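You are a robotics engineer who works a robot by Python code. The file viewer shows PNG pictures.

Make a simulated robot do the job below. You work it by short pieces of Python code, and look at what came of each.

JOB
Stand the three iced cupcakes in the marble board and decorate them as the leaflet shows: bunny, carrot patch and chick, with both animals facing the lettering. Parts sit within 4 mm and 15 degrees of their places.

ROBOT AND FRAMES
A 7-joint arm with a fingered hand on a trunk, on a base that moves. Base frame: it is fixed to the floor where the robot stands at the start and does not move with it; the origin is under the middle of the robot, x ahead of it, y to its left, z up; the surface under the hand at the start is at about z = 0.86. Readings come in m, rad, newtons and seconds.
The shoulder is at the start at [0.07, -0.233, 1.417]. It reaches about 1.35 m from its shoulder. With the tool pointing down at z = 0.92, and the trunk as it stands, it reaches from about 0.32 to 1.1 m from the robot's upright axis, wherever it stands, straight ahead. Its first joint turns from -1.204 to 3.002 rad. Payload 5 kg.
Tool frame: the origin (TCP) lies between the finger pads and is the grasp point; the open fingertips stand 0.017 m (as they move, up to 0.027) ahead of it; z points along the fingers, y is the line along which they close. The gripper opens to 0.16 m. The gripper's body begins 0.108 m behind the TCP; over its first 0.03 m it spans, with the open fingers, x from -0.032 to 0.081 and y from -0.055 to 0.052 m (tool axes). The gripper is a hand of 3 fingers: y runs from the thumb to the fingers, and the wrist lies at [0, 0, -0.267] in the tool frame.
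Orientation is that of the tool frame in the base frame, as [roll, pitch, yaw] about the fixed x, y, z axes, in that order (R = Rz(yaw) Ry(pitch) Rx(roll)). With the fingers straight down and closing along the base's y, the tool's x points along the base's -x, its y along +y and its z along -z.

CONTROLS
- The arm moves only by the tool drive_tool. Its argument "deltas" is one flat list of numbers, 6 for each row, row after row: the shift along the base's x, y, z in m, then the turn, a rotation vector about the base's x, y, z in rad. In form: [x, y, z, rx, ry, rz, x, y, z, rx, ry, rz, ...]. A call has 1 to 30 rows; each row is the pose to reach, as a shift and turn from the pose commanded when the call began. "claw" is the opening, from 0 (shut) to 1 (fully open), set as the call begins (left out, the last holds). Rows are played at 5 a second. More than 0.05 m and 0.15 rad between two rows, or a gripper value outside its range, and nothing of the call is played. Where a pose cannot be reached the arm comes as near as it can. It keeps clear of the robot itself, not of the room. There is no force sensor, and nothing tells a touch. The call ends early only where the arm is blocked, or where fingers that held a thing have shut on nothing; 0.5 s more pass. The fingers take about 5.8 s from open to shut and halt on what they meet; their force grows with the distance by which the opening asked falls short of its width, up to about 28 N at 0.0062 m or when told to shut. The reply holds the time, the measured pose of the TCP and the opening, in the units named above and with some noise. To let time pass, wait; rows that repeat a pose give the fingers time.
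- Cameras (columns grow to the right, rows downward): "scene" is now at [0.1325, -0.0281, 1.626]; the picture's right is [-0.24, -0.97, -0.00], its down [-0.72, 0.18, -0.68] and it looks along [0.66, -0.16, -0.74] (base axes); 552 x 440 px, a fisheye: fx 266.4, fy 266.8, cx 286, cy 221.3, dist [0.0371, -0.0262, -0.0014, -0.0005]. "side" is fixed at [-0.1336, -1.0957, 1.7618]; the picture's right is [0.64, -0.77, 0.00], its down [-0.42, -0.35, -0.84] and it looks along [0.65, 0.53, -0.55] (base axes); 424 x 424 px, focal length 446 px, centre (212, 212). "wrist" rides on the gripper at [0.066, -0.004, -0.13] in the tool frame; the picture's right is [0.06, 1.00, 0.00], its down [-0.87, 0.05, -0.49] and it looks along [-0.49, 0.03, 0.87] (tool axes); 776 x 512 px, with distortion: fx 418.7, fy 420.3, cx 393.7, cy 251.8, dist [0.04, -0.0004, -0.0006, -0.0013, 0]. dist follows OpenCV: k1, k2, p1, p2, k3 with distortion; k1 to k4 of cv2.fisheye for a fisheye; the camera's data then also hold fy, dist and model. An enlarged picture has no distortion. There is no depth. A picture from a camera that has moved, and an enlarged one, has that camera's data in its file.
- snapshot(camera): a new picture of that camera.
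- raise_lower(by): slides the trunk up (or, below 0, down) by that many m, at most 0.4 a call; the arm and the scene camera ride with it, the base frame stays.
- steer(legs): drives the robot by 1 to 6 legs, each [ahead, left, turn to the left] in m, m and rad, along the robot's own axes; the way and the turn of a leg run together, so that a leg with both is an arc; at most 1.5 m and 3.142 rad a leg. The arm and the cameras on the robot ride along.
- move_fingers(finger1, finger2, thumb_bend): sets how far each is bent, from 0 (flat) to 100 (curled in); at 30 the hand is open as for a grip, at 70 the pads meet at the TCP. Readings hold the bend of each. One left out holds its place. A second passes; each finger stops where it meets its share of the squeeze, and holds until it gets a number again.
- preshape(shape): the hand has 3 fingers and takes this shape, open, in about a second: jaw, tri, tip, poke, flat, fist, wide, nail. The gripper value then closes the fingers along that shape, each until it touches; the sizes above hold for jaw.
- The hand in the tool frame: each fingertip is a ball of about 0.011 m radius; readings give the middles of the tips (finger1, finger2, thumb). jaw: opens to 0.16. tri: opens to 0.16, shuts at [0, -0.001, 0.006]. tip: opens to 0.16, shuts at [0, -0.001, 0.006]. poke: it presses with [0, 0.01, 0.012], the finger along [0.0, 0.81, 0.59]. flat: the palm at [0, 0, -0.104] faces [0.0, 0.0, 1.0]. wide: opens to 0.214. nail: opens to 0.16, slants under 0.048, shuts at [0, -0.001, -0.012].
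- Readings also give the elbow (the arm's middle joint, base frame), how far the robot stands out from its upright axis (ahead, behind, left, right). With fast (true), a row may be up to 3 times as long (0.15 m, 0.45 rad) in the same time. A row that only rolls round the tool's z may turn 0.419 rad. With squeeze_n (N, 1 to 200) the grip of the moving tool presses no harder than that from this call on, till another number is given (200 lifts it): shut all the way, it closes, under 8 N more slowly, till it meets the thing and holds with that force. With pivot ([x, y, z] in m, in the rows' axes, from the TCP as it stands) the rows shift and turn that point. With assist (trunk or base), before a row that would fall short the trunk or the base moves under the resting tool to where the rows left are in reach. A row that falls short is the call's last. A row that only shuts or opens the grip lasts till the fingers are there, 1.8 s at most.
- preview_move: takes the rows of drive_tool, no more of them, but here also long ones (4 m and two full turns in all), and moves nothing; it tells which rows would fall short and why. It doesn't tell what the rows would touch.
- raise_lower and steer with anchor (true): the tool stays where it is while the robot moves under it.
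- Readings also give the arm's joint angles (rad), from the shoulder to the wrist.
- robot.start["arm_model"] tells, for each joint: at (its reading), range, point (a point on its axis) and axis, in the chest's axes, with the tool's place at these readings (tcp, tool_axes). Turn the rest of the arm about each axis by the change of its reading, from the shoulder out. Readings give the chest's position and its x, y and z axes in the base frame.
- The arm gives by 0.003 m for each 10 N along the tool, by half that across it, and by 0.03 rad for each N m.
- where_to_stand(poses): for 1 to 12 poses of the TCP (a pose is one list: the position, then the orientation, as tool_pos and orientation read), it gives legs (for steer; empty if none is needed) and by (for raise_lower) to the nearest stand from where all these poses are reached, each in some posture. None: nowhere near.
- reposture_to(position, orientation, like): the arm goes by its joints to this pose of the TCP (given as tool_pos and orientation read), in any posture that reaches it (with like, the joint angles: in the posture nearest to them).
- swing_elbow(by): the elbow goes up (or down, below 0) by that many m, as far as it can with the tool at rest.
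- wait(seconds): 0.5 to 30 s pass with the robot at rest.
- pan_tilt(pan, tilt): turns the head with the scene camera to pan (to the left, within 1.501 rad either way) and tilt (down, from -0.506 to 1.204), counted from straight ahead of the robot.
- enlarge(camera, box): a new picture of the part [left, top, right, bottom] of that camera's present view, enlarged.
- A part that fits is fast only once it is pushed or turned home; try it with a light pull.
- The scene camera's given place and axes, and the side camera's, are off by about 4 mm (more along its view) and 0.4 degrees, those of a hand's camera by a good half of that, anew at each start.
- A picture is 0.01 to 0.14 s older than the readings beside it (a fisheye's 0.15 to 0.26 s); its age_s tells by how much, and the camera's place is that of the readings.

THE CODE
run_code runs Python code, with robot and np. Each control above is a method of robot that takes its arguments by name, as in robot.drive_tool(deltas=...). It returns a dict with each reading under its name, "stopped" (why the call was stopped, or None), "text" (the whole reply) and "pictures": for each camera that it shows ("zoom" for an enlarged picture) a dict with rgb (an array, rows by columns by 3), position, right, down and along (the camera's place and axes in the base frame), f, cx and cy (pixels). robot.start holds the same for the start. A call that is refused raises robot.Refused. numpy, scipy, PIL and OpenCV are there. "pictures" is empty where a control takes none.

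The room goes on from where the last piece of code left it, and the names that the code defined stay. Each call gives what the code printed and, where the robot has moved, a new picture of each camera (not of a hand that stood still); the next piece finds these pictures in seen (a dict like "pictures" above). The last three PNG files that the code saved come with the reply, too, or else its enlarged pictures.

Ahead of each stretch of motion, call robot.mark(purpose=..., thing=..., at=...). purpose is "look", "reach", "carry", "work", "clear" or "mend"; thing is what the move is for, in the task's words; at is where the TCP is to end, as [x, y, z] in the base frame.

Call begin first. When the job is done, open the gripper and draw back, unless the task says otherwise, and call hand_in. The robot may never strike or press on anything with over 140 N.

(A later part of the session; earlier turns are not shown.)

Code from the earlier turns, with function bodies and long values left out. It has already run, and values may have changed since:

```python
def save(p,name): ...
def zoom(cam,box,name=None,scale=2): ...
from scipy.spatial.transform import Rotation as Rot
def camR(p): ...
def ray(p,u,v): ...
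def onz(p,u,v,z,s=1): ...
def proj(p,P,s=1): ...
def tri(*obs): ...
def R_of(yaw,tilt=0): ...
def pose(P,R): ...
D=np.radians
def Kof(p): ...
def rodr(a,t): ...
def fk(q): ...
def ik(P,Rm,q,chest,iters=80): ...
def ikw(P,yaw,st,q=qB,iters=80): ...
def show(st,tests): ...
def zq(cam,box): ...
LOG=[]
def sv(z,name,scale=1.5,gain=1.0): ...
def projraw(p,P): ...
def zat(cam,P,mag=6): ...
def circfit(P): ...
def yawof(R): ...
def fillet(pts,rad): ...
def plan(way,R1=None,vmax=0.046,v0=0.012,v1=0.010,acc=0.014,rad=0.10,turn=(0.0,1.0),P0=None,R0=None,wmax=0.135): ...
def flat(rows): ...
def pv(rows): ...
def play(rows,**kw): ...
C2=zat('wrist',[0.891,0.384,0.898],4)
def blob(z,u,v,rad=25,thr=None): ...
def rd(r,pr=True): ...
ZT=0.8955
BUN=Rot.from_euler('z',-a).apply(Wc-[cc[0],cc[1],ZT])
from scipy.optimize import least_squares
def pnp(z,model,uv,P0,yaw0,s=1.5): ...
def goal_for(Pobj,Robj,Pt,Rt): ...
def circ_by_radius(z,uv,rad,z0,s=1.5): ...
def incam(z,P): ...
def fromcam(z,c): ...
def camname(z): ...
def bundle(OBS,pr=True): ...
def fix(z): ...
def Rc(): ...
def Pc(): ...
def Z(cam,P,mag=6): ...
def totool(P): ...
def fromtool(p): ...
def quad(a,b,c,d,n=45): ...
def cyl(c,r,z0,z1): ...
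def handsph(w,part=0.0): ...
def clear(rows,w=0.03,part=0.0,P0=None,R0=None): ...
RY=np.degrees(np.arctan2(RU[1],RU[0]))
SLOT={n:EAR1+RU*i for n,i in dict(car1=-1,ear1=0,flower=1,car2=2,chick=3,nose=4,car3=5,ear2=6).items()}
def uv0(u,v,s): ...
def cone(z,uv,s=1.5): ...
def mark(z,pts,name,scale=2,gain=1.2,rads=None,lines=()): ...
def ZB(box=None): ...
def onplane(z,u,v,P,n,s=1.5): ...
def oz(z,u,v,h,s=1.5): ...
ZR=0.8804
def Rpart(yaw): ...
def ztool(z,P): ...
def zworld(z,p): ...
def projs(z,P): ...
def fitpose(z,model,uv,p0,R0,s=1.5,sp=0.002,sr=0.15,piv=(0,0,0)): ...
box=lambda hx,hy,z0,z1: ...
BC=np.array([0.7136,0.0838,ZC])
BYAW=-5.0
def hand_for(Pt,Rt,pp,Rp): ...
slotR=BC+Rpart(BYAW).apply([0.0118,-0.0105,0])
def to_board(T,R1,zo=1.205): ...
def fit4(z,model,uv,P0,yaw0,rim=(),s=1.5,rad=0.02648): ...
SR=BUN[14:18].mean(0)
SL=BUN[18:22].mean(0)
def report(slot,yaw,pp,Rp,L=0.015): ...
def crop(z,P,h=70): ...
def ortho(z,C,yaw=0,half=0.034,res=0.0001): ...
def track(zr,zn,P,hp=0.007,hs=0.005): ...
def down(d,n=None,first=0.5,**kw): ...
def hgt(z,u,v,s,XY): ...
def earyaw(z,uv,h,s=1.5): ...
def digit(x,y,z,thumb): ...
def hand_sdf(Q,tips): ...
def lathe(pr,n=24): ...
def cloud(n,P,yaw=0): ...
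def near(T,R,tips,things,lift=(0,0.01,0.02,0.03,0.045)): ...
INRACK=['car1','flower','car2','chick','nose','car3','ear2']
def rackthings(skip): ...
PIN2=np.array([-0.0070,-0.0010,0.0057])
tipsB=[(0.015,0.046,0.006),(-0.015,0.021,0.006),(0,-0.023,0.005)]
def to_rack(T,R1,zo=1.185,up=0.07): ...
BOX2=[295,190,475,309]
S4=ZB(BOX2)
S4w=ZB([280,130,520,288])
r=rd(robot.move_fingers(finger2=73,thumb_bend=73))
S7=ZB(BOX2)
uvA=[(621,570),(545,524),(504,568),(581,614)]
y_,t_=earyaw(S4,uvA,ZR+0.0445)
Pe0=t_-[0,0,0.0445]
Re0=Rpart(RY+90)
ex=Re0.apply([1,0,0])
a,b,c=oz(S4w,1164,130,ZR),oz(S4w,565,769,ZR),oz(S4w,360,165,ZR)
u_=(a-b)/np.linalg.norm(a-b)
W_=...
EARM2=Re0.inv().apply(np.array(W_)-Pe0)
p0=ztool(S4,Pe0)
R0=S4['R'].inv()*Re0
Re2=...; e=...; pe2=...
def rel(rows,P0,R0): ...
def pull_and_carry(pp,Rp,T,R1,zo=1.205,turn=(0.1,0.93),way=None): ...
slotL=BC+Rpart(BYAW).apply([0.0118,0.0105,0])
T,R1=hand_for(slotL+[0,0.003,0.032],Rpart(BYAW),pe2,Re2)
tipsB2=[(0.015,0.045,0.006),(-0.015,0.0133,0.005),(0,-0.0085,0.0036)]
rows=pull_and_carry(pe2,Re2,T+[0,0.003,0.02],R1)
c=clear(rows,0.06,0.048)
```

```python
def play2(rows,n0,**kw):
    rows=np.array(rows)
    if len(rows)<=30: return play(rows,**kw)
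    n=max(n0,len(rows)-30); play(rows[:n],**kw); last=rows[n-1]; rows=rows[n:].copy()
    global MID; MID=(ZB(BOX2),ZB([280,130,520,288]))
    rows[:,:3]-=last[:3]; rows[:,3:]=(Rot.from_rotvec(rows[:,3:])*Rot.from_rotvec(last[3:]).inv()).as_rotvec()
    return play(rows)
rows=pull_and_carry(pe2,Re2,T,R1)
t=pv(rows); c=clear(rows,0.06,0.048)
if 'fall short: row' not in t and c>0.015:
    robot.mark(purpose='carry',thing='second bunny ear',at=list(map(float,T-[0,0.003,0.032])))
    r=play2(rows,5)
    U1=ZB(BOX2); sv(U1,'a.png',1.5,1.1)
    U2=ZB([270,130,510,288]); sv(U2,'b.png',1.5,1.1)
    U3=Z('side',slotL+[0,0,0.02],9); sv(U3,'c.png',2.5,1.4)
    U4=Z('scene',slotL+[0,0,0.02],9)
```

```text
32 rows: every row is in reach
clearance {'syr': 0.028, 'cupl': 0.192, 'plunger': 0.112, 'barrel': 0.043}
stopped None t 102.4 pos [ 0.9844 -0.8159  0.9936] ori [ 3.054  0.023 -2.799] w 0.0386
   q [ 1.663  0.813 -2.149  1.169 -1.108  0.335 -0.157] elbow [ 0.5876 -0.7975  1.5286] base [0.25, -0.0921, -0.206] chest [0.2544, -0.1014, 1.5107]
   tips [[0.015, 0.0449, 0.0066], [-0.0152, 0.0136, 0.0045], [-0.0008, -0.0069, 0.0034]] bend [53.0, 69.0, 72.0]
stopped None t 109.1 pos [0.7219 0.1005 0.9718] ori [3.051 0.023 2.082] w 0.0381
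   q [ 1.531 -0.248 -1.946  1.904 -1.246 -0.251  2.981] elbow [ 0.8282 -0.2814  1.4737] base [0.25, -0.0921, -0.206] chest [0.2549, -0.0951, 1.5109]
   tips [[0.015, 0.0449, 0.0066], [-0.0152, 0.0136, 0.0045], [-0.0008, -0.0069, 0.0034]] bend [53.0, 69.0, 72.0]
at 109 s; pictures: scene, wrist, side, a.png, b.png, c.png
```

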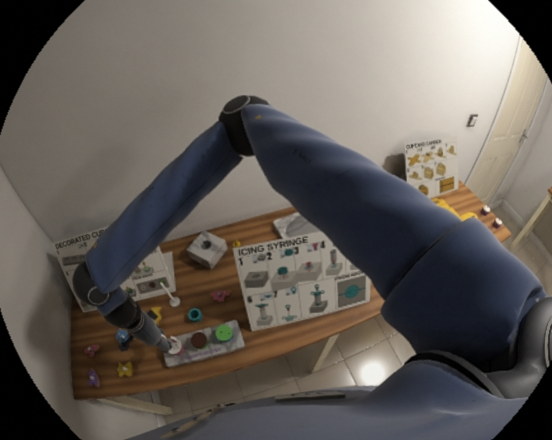

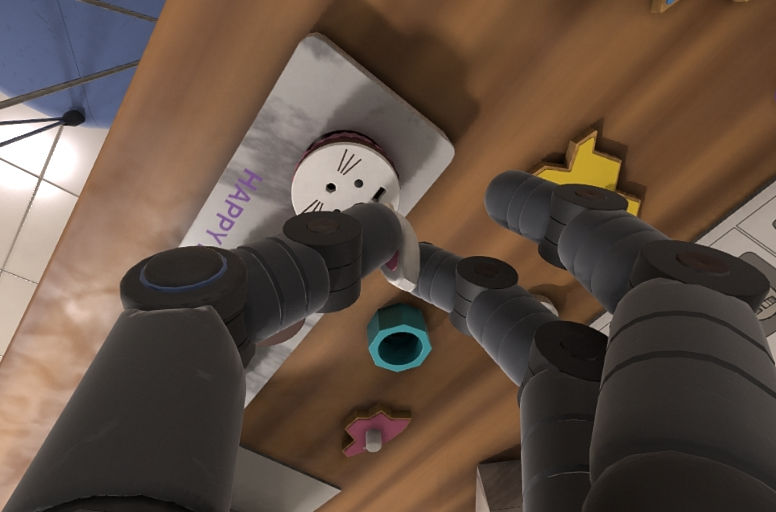

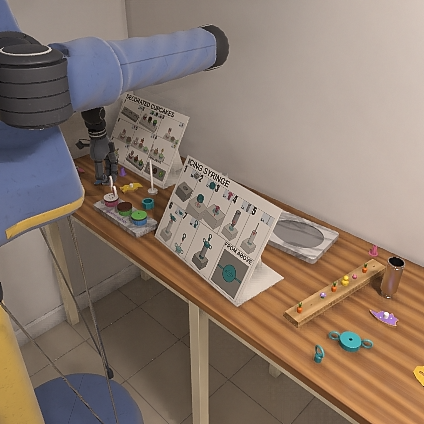

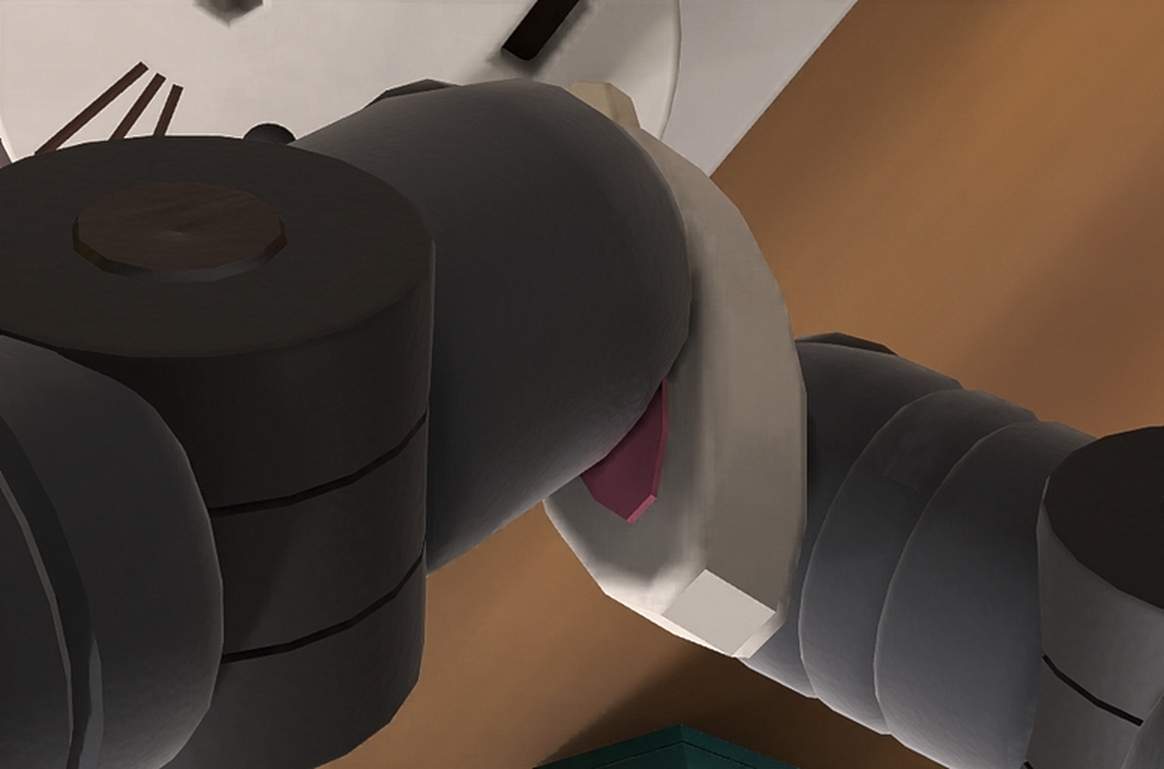

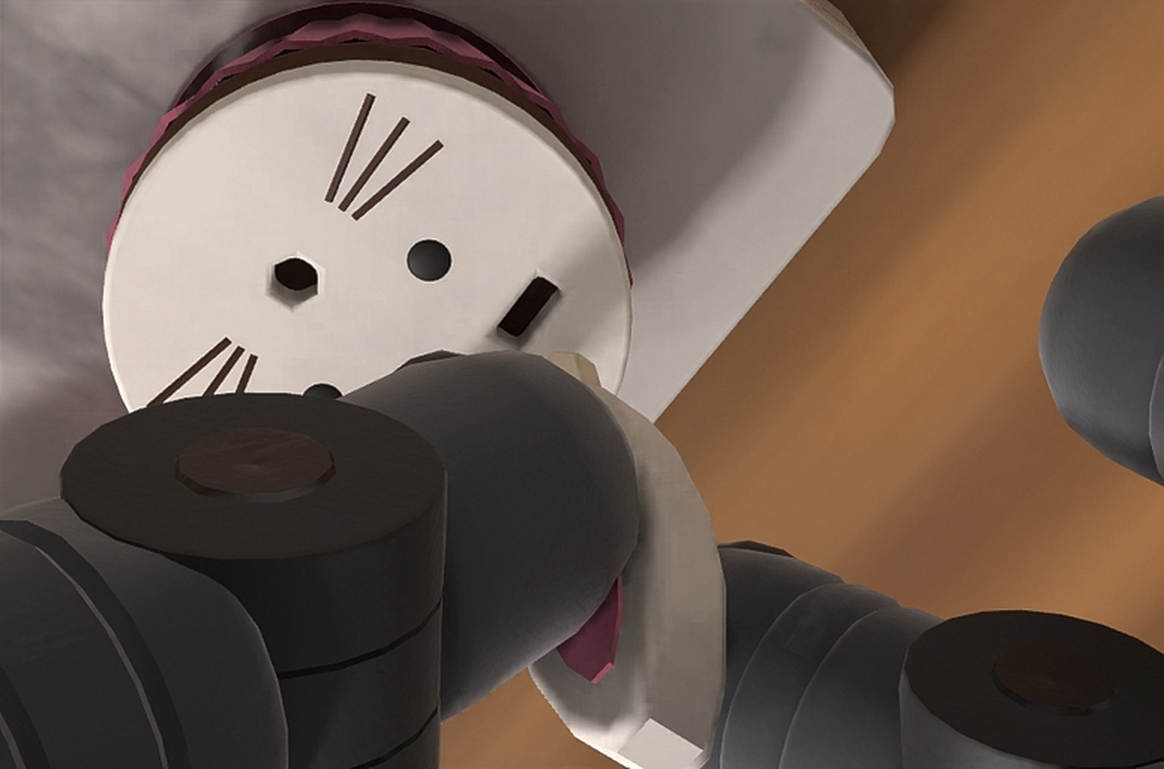

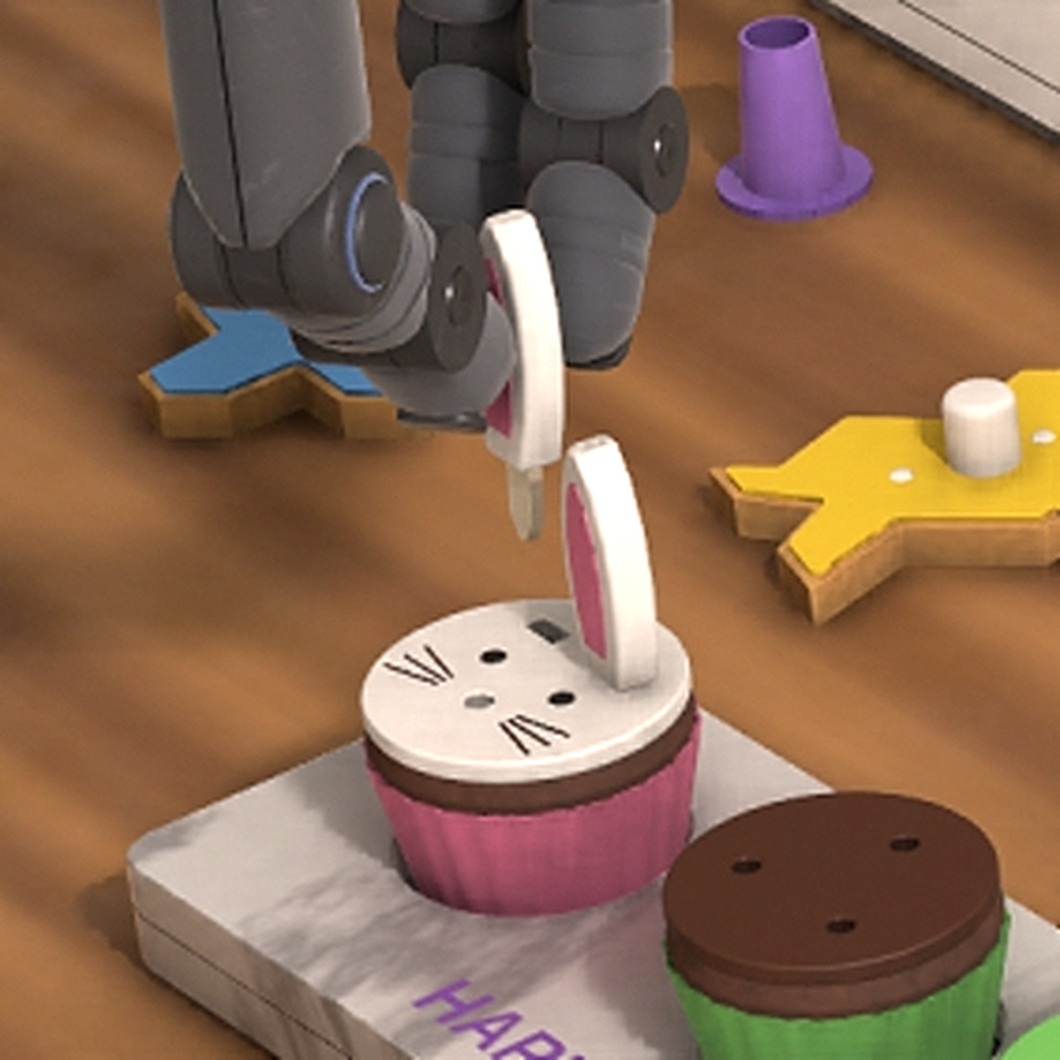

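```python
idx=[0,5,6,7,11,12,13,8,9,10]
bc,by=fit4(U2,BUN[idx]+np.array([[0,0,0.0003]]+[[0,0,0]]*9),[(429,260.5),(372,94),(406,119),(440,143),(329,202),(342,210),(355,218),(228,339),(241,347),(254,355)],BC,BYAW,rim=[(103,315),(632,320),(112,375),(126,406),(626,375),(108,265)])
def shifted(z,u,v,s,P):
    z=dict(z); z['position']=z['position']-(oz(z,u,v,P[2],s)-P); return z
def fitmulti(obs,p0,R0,sp=0.002,sr=0.2):
    def f(x):
        R=Rot.from_rotvec(x[3:])*R0; e=[]
        for z,model,uv,s,w in obs: e+=list(w*np.ravel(projs(z,fromtool(R.apply(np.array(model))+p0+x[:3]))-((np.array(uv,float)+.5)/s-.5)))
        return np.r_[e,x[:3]/sp,x[3:]/sr]
    o=least_squares(f,np.zeros(6),x_scale=[1e-3]*3+[1e-2]*3); print('res',np.round(o.fun,1)); return p0+o.x[:3],Rot.from_rotvec(o.x[3:])*R0
U3s=shifted(U3,493,656,2.5,bc+Rpart(by).apply(BUN[0]))
pe3,Re3=fitmulti([(U1,list(EARM2[[0,1,2,3,4,6,7,8]])+[(-0.001,0.0028,-0.0096),(0.0013,0.0028,-0.0096)],[(776,612),(706,568),(662,616),(731,657),(632,522),(711,178),(741,213),(605,594),(606,83),(633,102)],1.5,0.5),
                  (U3s,[(0,0,0.0445),(0,0,-0.0145)],[(508,217),(529,538)],2.5,2)],pe2,Re2)
print(pe3-pe2,(Re2.inv()*Re3).as_euler('xyz',degrees=True))
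slot=bc+Rpart(by).apply(SL); tip=report(slot,by,pe3,Re3,0.0145)
Rw=Rc()*Re3;Pw=fromtool(pe3)
mark(crop(U3s,Pw+[0,0,0.006],95),[Pw+Rw.apply([0,0,z]) for z in (0.0445,0,-0.0145)]+[slot],'a.png',5,1.2,lines=[[slot,slot+[0,0,0.08]]])
mark(crop(U4,Pw,70),[Pw+Rw.apply([0,0,z]) for z in (0.0445,0,-0.0145)]+[slot,bc+Rpart(by).apply(BUN[1])],'b.png',6,1.5,lines=[[slot,slot+[0,0,0.08]]])
T,R1=hand_for(slot+[0,0,0.016],Rpart(by),pe3,Re3); print(T-Pc(),yawof(R1))
tipsB2=[(0.015,0.045,0.006),(-0.015,0.0136,0.0045),(0,-0.0069,0.0034)]
print(near(T-[0,0,0.016],R1,tipsB2,{'ear1':cloud('ear',bc+Rpart(by).apply(SR),-10)}))
rows=plan([T+[0,0,0.006],T],R1,vmax=0.005,v0=0.005,v1=0.004,turn=(0,0.6),rad=0.002); pv(rows)
```

```text
fit [ 0.714   0.0835  0.9095 -4.3583] rms 0.63
res [-1.9 -0.8 -1.6  1.  -1.4 -0.9 -0.9 -1.8  1.   0.9 -0.  -0.9  0.4  1.3  4.9  1.2  0.6  1.2  0.1  0.7 -0.5  0.1 -1.7  0.8 -0.   0.5  0.8  0.2  0.2  0.1]
[-0.0001  0.0009  0.0017] [ 0.4937  3.6621 -1.526 ]
tip-slot (board frame, mm) [ 0.3839  2.9836 15.6803] angles [ 0.8715  3.7915 -2.1668]
[-0.0037 -0.0022 -0.0147] -58.0116812507641
{'ear1': 5.0}
4 rows: every row is in reach
at 109 s; pictures: scene, wrist, side, a.png, b.png
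```

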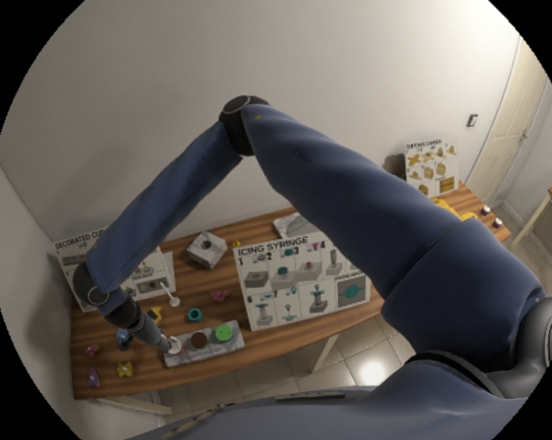

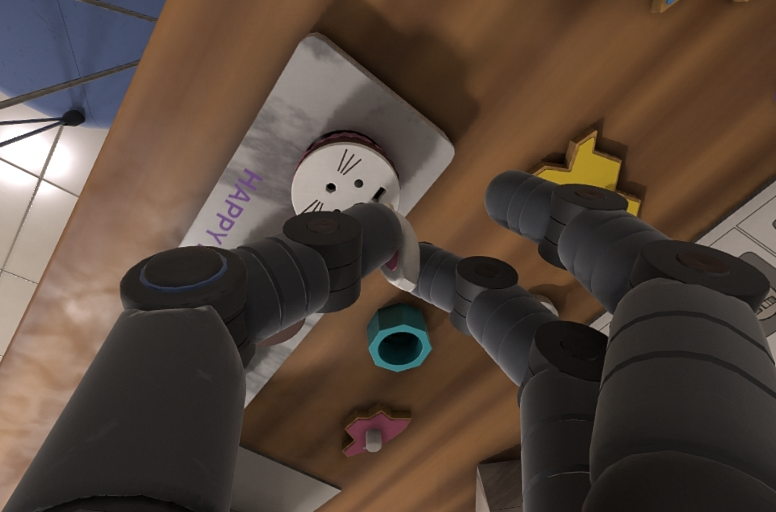

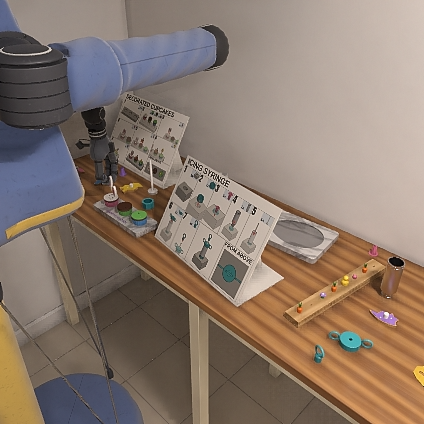

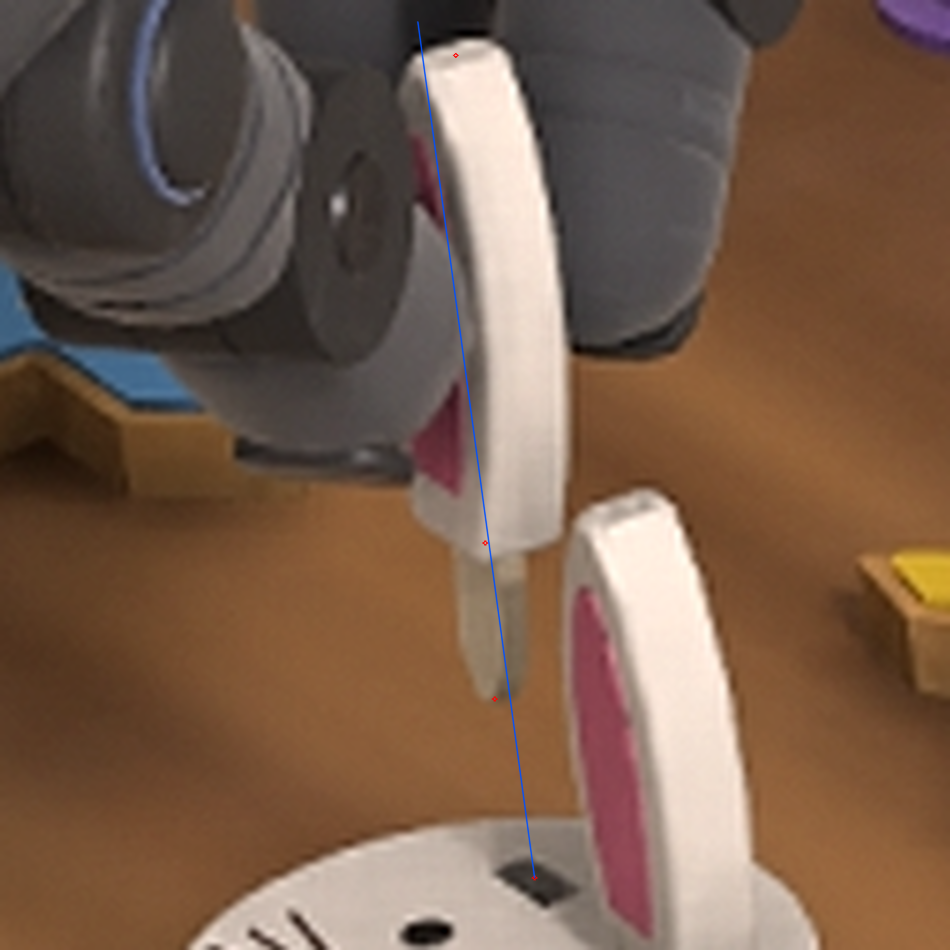

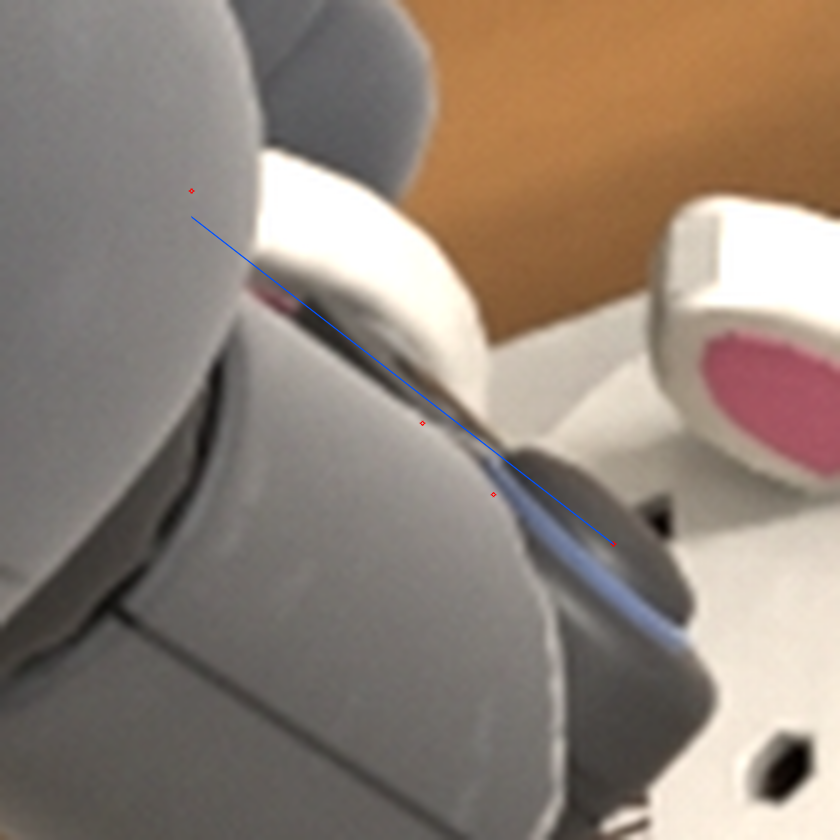

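```python
r=play(rows)
U5=ZB([270,130,510,288])
dd,sc=track(U2,U5,bc+Rpart(by).apply([-0.005,0.014,0])); print(dd,sc)
slot2=slot+dd; tip=report(slot2,by,pe3,Re3,0.0145)
mark(U5,[slot2,tip],'a.png',1.5,1.1)
U6=shifted(Z('side',slotL+[0,0,0.02],9),493,656,2.5,bc+Rpart(by).apply(BUN[0])); mark(crop(U6,slot+[0,0,0.02],110),[slot],'c.png',4,1.3,lines=[[slot,slot+[0,0,0.08]]])
```

```text
stopped None t 110.2 pos [0.7178 0.0991 0.9549] ori [3.008 0.078 2.12 ] w 0.0381
   q [ 1.525 -0.284 -1.988  1.908 -1.26  -0.319  2.991] elbow [ 0.8248 -0.2589  1.4717] base [0.25, -0.0921, -0.206] chest [0.2548, -0.0948, 1.5109]
   tips [[0.015, 0.0449, 0.0066], [-0.0152, 0.0136, 0.0045], [-0.0008, -0.0069, 0.0034]] bend [53.0, 69.0, 72.0]
[-0.001 -0.     0.   ] 0.96
tip-slot (board frame, mm) [0.9126 0.6346 1.7145] angles [-0.3197  0.0657 -0.0878]
at 110 s; pictures: scene, wrist, side, a.png, c.png
```

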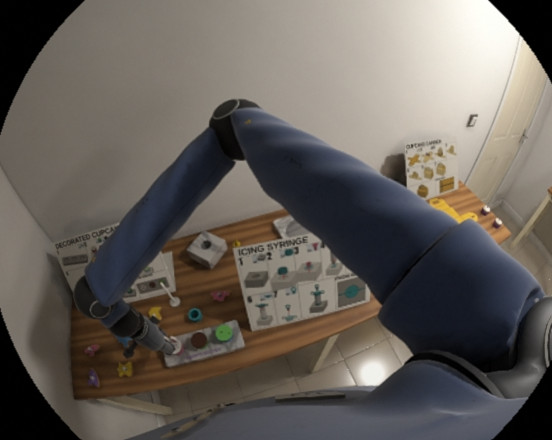

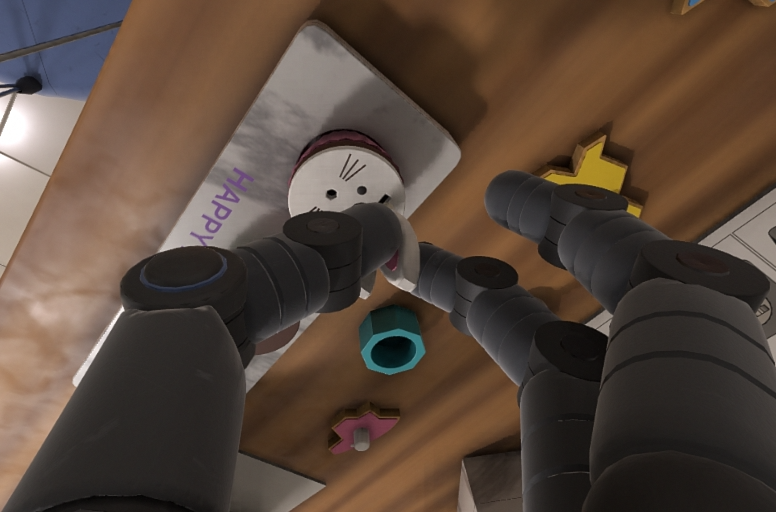

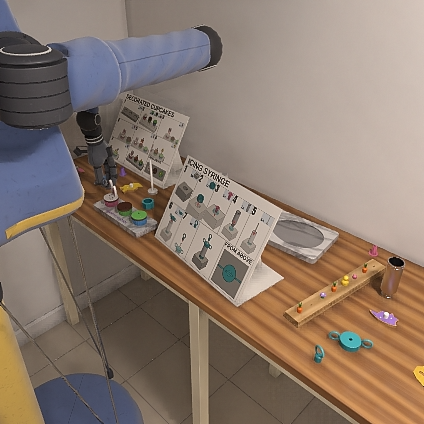

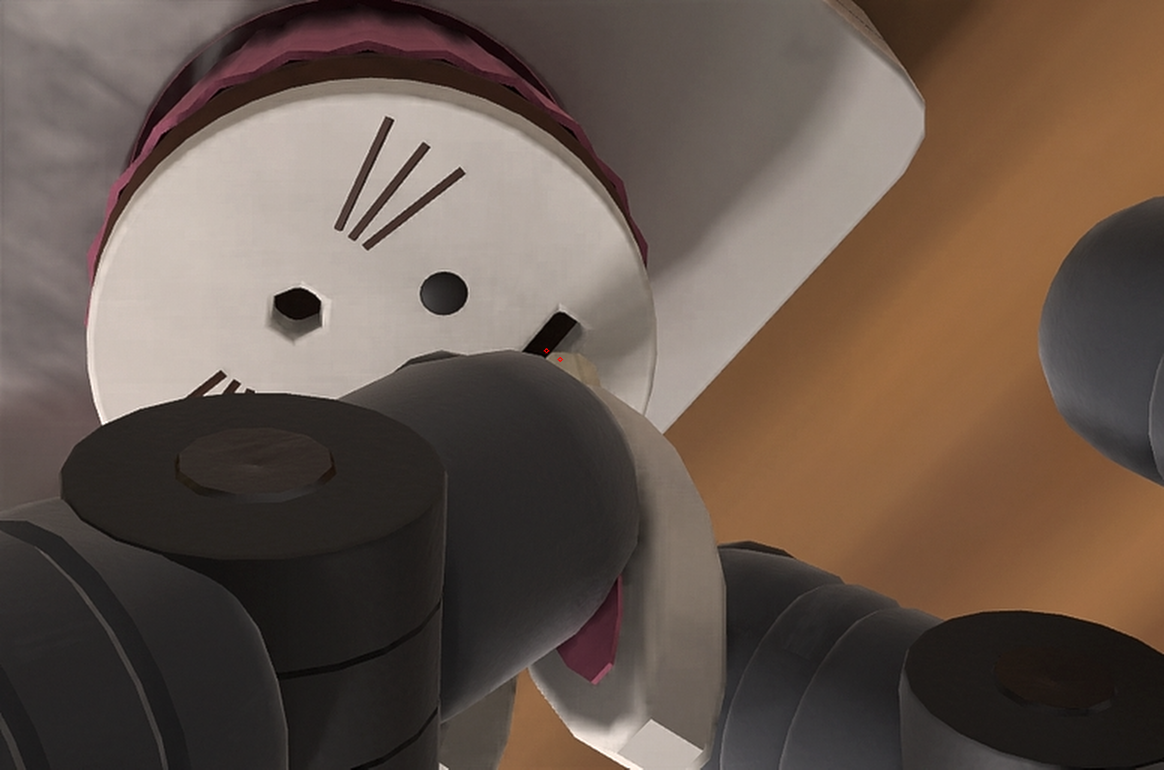

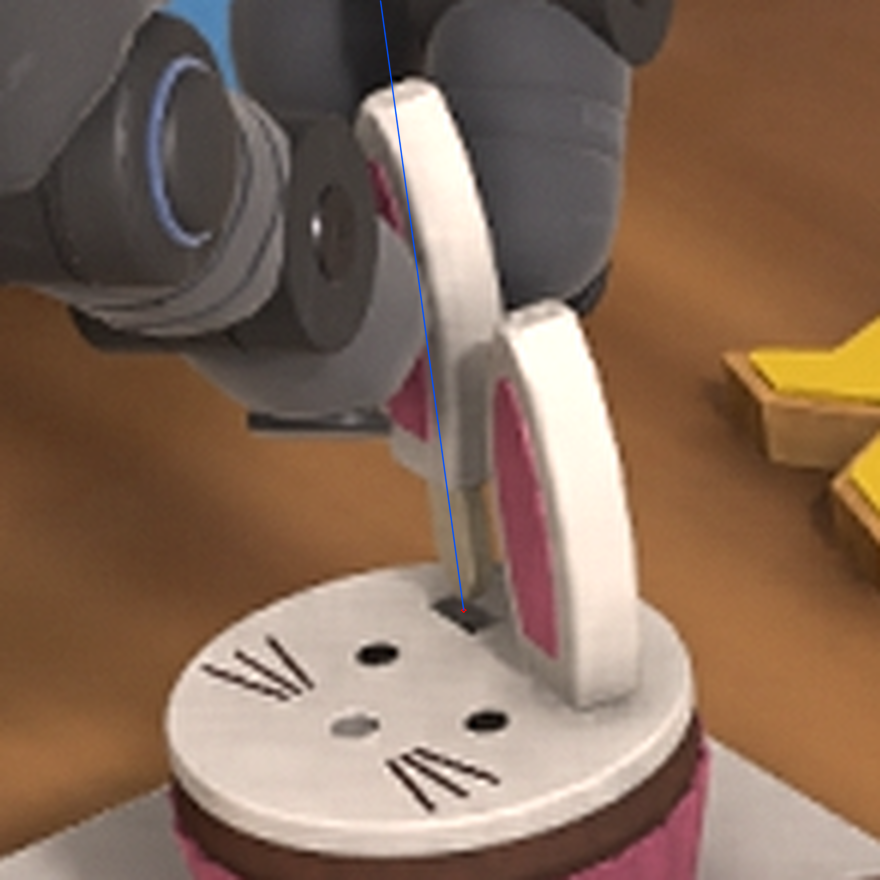

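```python
d=slot2-tip; d[1]*=0.5; d[2]=-0.0172
robot.mark(purpose='work',thing='second bunny ear',at=list(map(float,Pc()+d)))
rows=np.array([np.r_[d[:2],d[2]*f,0,0,0] for f in (0.08,0.25,0.45,0.65,0.85,1.0)]); t=pv(rows)
if 'fall short: row' not in t:
    r=play(rows)
    U7=ZB(BOX2); sv(U7,'a.png',1.5,1.1)
    U8=shifted(Z('side',slotL+[0,0,0.02],9),493,656,2.5,bc+Rpart(by).apply(BUN[0])); mark(crop(U8,slot+[0,0,0.02],110),[slot,slot+[0,0,0.0445]],'c.png',4,1.3)
```

```text
6 rows: every row is in reach
stopped None t 111.7 pos [0.7193 0.1001 0.9388] ori [3.008 0.078 2.12 ] w 0.0381
   q [ 1.503 -0.286 -2.009  1.89  -1.248 -0.339  2.976] elbow [ 0.8234 -0.2561  1.4565] base [0.25, -0.0921, -0.206] chest [0.2547, -0.0948, 1.5109]
   tips [[0.015, 0.0449, 0.0066], [-0.0152, 0.0136, 0.0045], [-0.0008, -0.0069, 0.0034]] bend [53.0, 69.0, 72.0]
at 112 s; pictures: scene, wrist, side, a.png, c.png
```

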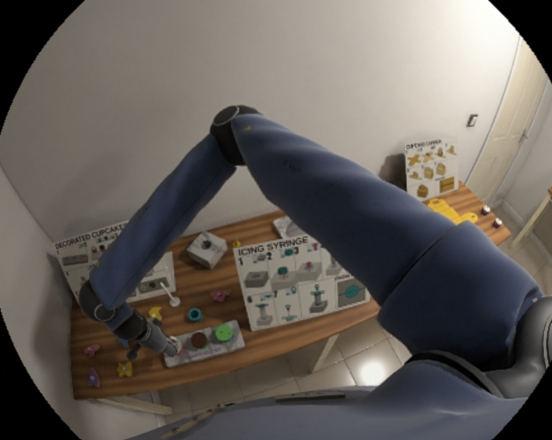

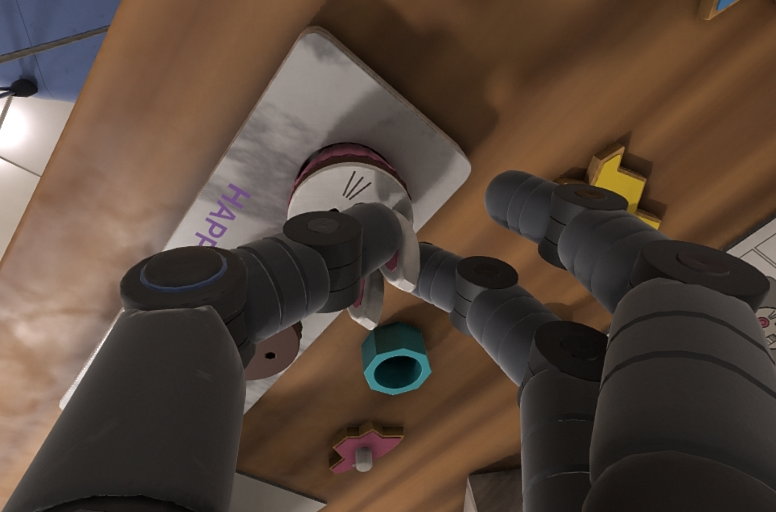

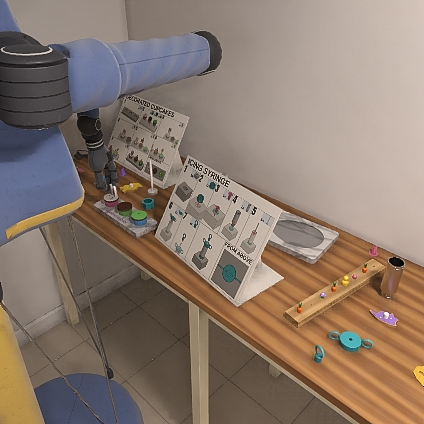

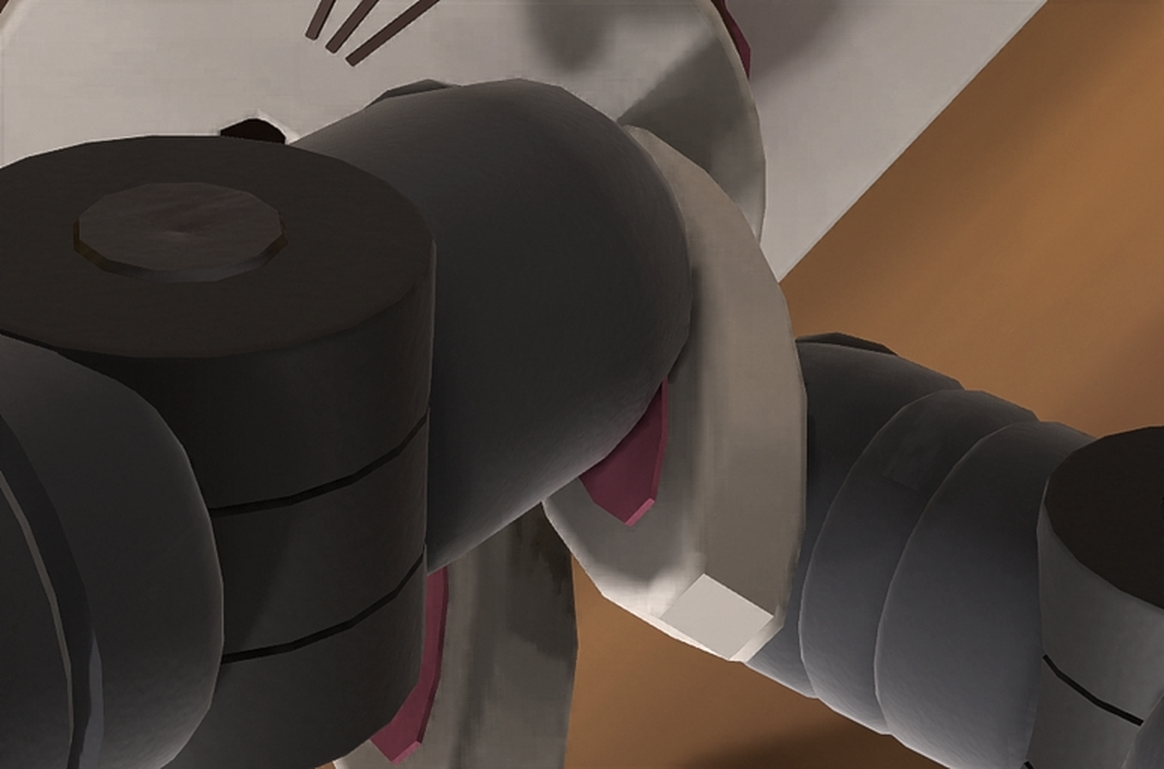

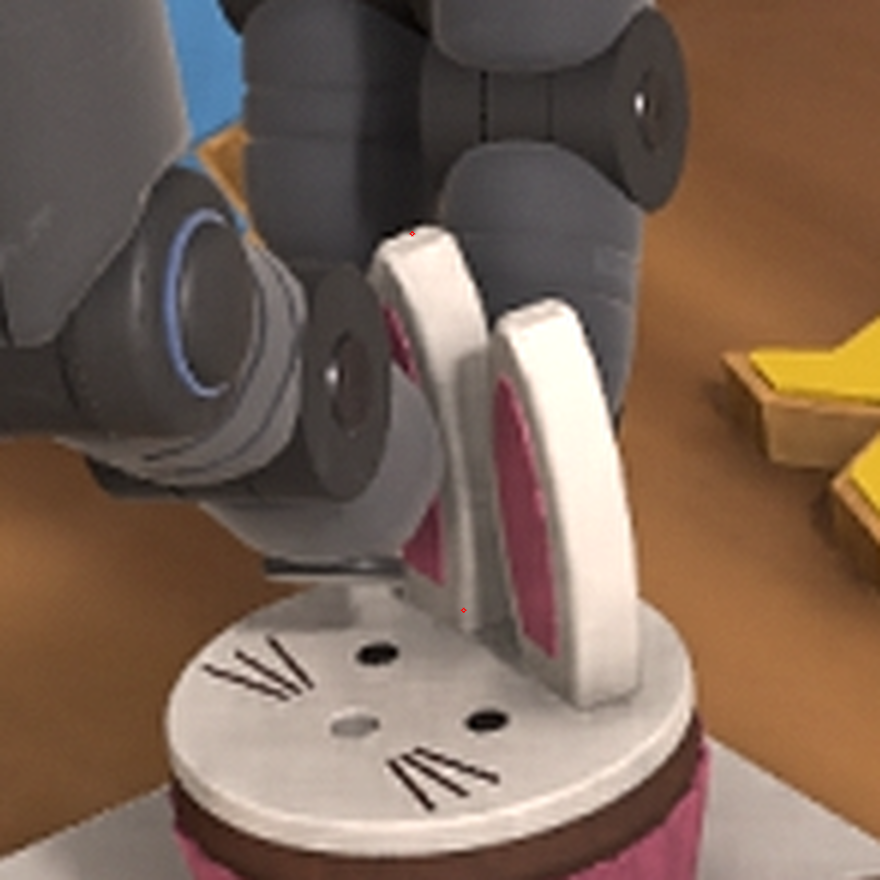

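```python
robot.mark(purpose='clear',thing='second bunny ear',at=list(map(float,Pc()+[0,0,0.08])))
r=rd(robot.move_fingers(finger2=65,thumb_bend=65)); print(r['fingertips'],r['bend'])
U9=ZB([290,170,500,340]); sv(U9,'a.png',1.5,1.3)
INRACK.remove('ear2')
for y in (-50,-40,-30,-20,-10,0):
    R1=R_of(D(y)); T=SLOT['nose']+[0,0,0.0122]-R1.apply(PIN2); print(y,near(T,R1,tipsB,rackthings('nose')))
BC=bc.copy(); BYAW=by
ears={'earR':cloud('ear',BC+Rpart(by).apply(SR),-10),'earL':cloud('ear',BC+Rpart(by).apply(SL),0)}
NOSE=np.array([-0.0088,0,0])
tipsN=[(0.015,0.045,0.006),(-0.015,0.014,0.0055),(0,-0.015,0.005)]
for y in (0,5,10,15,20,25):
    R1=R_of(D(y)); T=BC+Rpart(by).apply(NOSE)+[0,0,0.0122]-R1.apply(PIN2); print(y,near(T,R1,tipsN,ears),near(T,R1,tipsB,ears))
print(Rot.from_euler('z',-D(25.3)).apply(onz(C2,585,296,ZT,1.5)-[0.8931,0.386,ZT]))
```

```text
stopped None t 112.9 pos [0.7194 0.0999 0.9388] ori [3.008 0.078 2.12 ] w 0.0528
   q [ 1.503 -0.286 -2.009  1.892 -1.248 -0.339  2.978] elbow [ 0.8234 -0.2561  1.4565] base [0.25, -0.0921, -0.206] chest [0.2547, -0.0948, 1.5109]
[[0.015, 0.0449, 0.0066], [-0.0142, 0.0202, 0.0062], [0.0004, -0.0221, 0.0048]] [53.0, 65.0, 65.0]
-50 {'car2': 48.7, 'chick': 7.4, 'car3': 11.2, 'barrel': 49.5}
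-40 {'car2': 55.8, 'chick': 11.1, 'car3': 15.7, 'barrel': 39.9}
-30 {'car2': 61.6, 'chick': 15.1, 'car3': 19.7, 'barrel': 28.2}
-20 {'car2': 66.4, 'chick': 19.1, 'car3': 23.8, 'barrel': 16.1}
-10 {'car2': 62.5, 'chick': 23.1, 'car3': 27.8, 'barrel': 5.7}
0 {'car2': 53.4, 'chick': 19.5, 'car3': 31.7, 'barrel': -0.1}
0 {'earR': 7.7, 'earL': -1.7} {'earR': 8.7, 'earL': -0.9}
5 {'earR': 5.9, 'earL': -0.4} {'earR': 6.7, 'earL': 1.1}
10 {'earR': 4.0, 'earL': 1.0} {'earR': 4.7, 'earL': 3.1}
15 {'earR': 2.0, 'earL': 2.4} {'earR': 2.6, 'earL': 5.1}
20 {'earR': 0.1, 'earL': 3.9} {'earR': 0.6, 'earL': 7.1}
25 {'earR': -1.8, 'earL': 5.4} {'earR': -0.2, 'earL': 9.0}
[-0.0091  0.0001  0.    ]
at 113 s; pictures: scene, wrist, side, a.png
```

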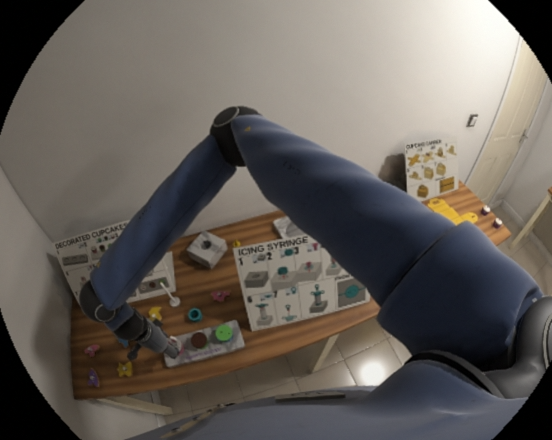

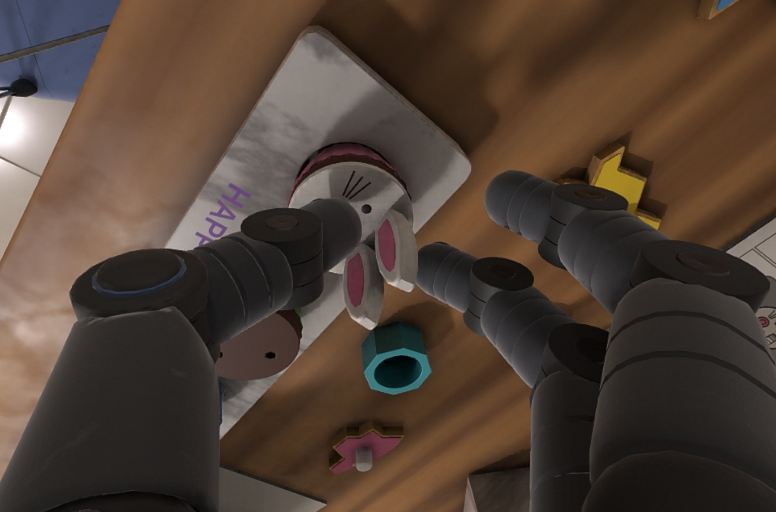

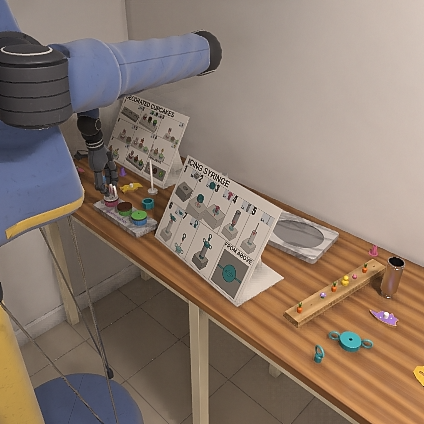

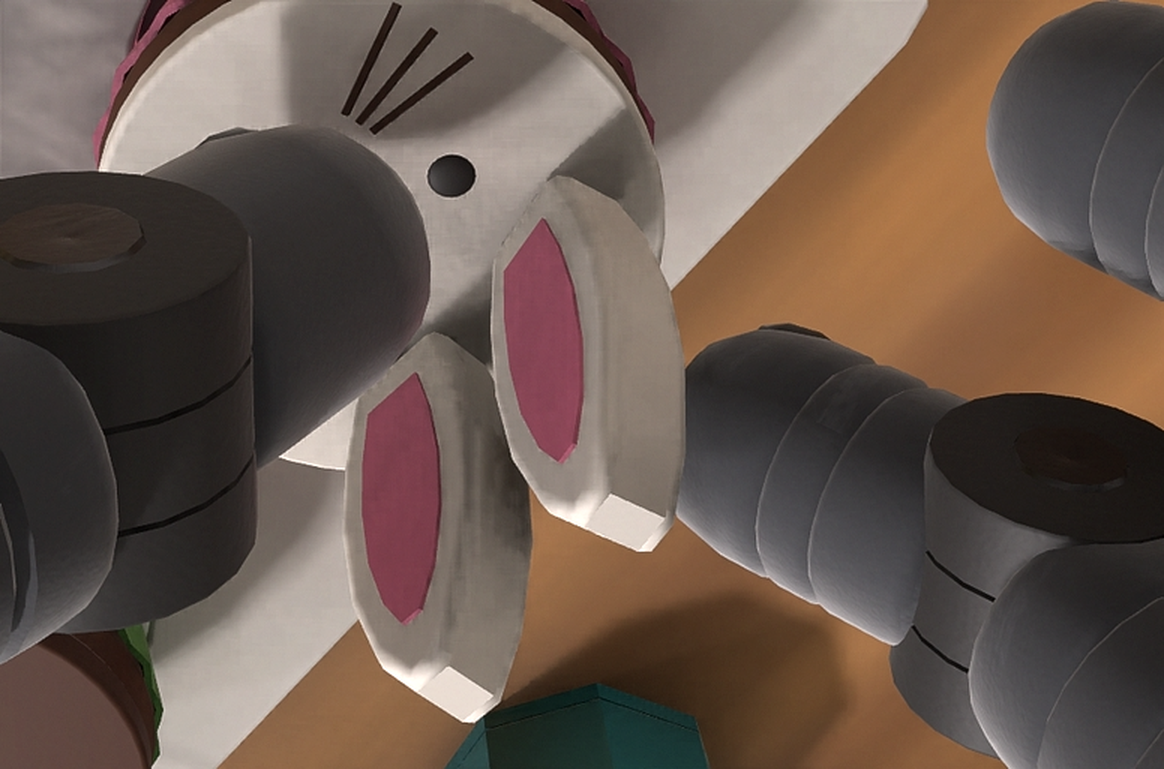

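```python
def Rpinch(yaw,tilt,beta=27):
    n=np.array([-np.sin(D(beta)),np.cos(D(beta)),0]); return R_of(D(yaw))*Rot.from_rotvec(-n*D(tilt))
print(Rpinch(0,10).apply([0,0,-1]))
NOSE=np.array([-0.0091,0,0])
for tl in (8,12):
    for y in (18,21,24):
        R1=Rpinch(y,tl); T=BC+Rpart(by).apply(NOSE)+[0,0,0.0122]-R1.apply(PIN2); print(tl,y,near(T,R1,tipsN,ears),near(T,R1,tipsB,ears))
R1=Rpinch(-24,11); T=SLOT['nose']+[0,0,0.0124]-R1.apply(PIN2); print(near(T,R1,tipsB,rackthings('nose')),Rpart(RY).inv().apply(T+R1.apply(tipsB[0])-SLOT['nose']))
rows=to_rack(T+[0,0,0.04],R1); t=pv(rows); c=clear(rows,0.03)
if 'fall short: row' not in t and c>0.012:
    robot.mark(purpose='reach',thing='bunny nose',at=list(map(float,T)))
    r=play2(rows,5)
    V1=ZB([280,110,520,268]); mark(V1,[SLOT['nose'],SLOT['nose']+[0,0,0.0138]],'a.png',1.5,1.1)
    V2=Z('side',SLOT['nose']+[0,0,0.02],9); sv(V2,'b.png',2.5,1.1)
```

```text
[-0.1547  0.0788  0.9848]
8 18 {'earR': 2.7, 'earL': 3.6} {'earR': 3.3, 'earL': 6.5}
8 21 {'earR': 1.5, 'earL': 4.5} {'earR': 2.1, 'earL': 7.7}
8 24 {'earR': 0.2, 'earL': 5.4} {'earR': 0.9, 'earL': 8.8}
12 18 {'earR': 3.7, 'earL': 3.6} {'earR': 3.4, 'earL': 6.4}
12 21 {'earR': 2.5, 'earL': 4.5} {'earR': 2.2, 'earL': 7.6}
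12 24 {'earR': 1.3, 'earL': 5.4} {'earR': 1.0, 'earL': 8.8}
{'car2': 60.0, 'chick': 17.4, 'car3': 22.1, 'barrel': 31.0} [-0.0131  0.0496  0.0043]
30 rows: every row is in reach
clearance {'syr': 0.039, 'cupl': 0.192, 'plunger': 0.123, 'barrel': 0.034}
stopped None t 119.9 pos [ 0.8934 -0.7859  0.9343] ori [-3.057  0.17   2.728] w 0.0534
   q [ 1.621  0.997 -2.133  1.613 -0.997 -0.183  0.815] elbow [ 0.4994 -0.85    1.5082] base [0.25, -0.0921, -0.206] chest [0.2542, -0.1017, 1.512]
   tips [[0.015, 0.0449, 0.0066], [-0.0142, 0.0202, 0.0062], [0.0004, -0.0221, 0.0048]] bend [53.0, 65.0, 65.0]
at 120 s; pictures: scene, wrist, side, a.png, b.png
```

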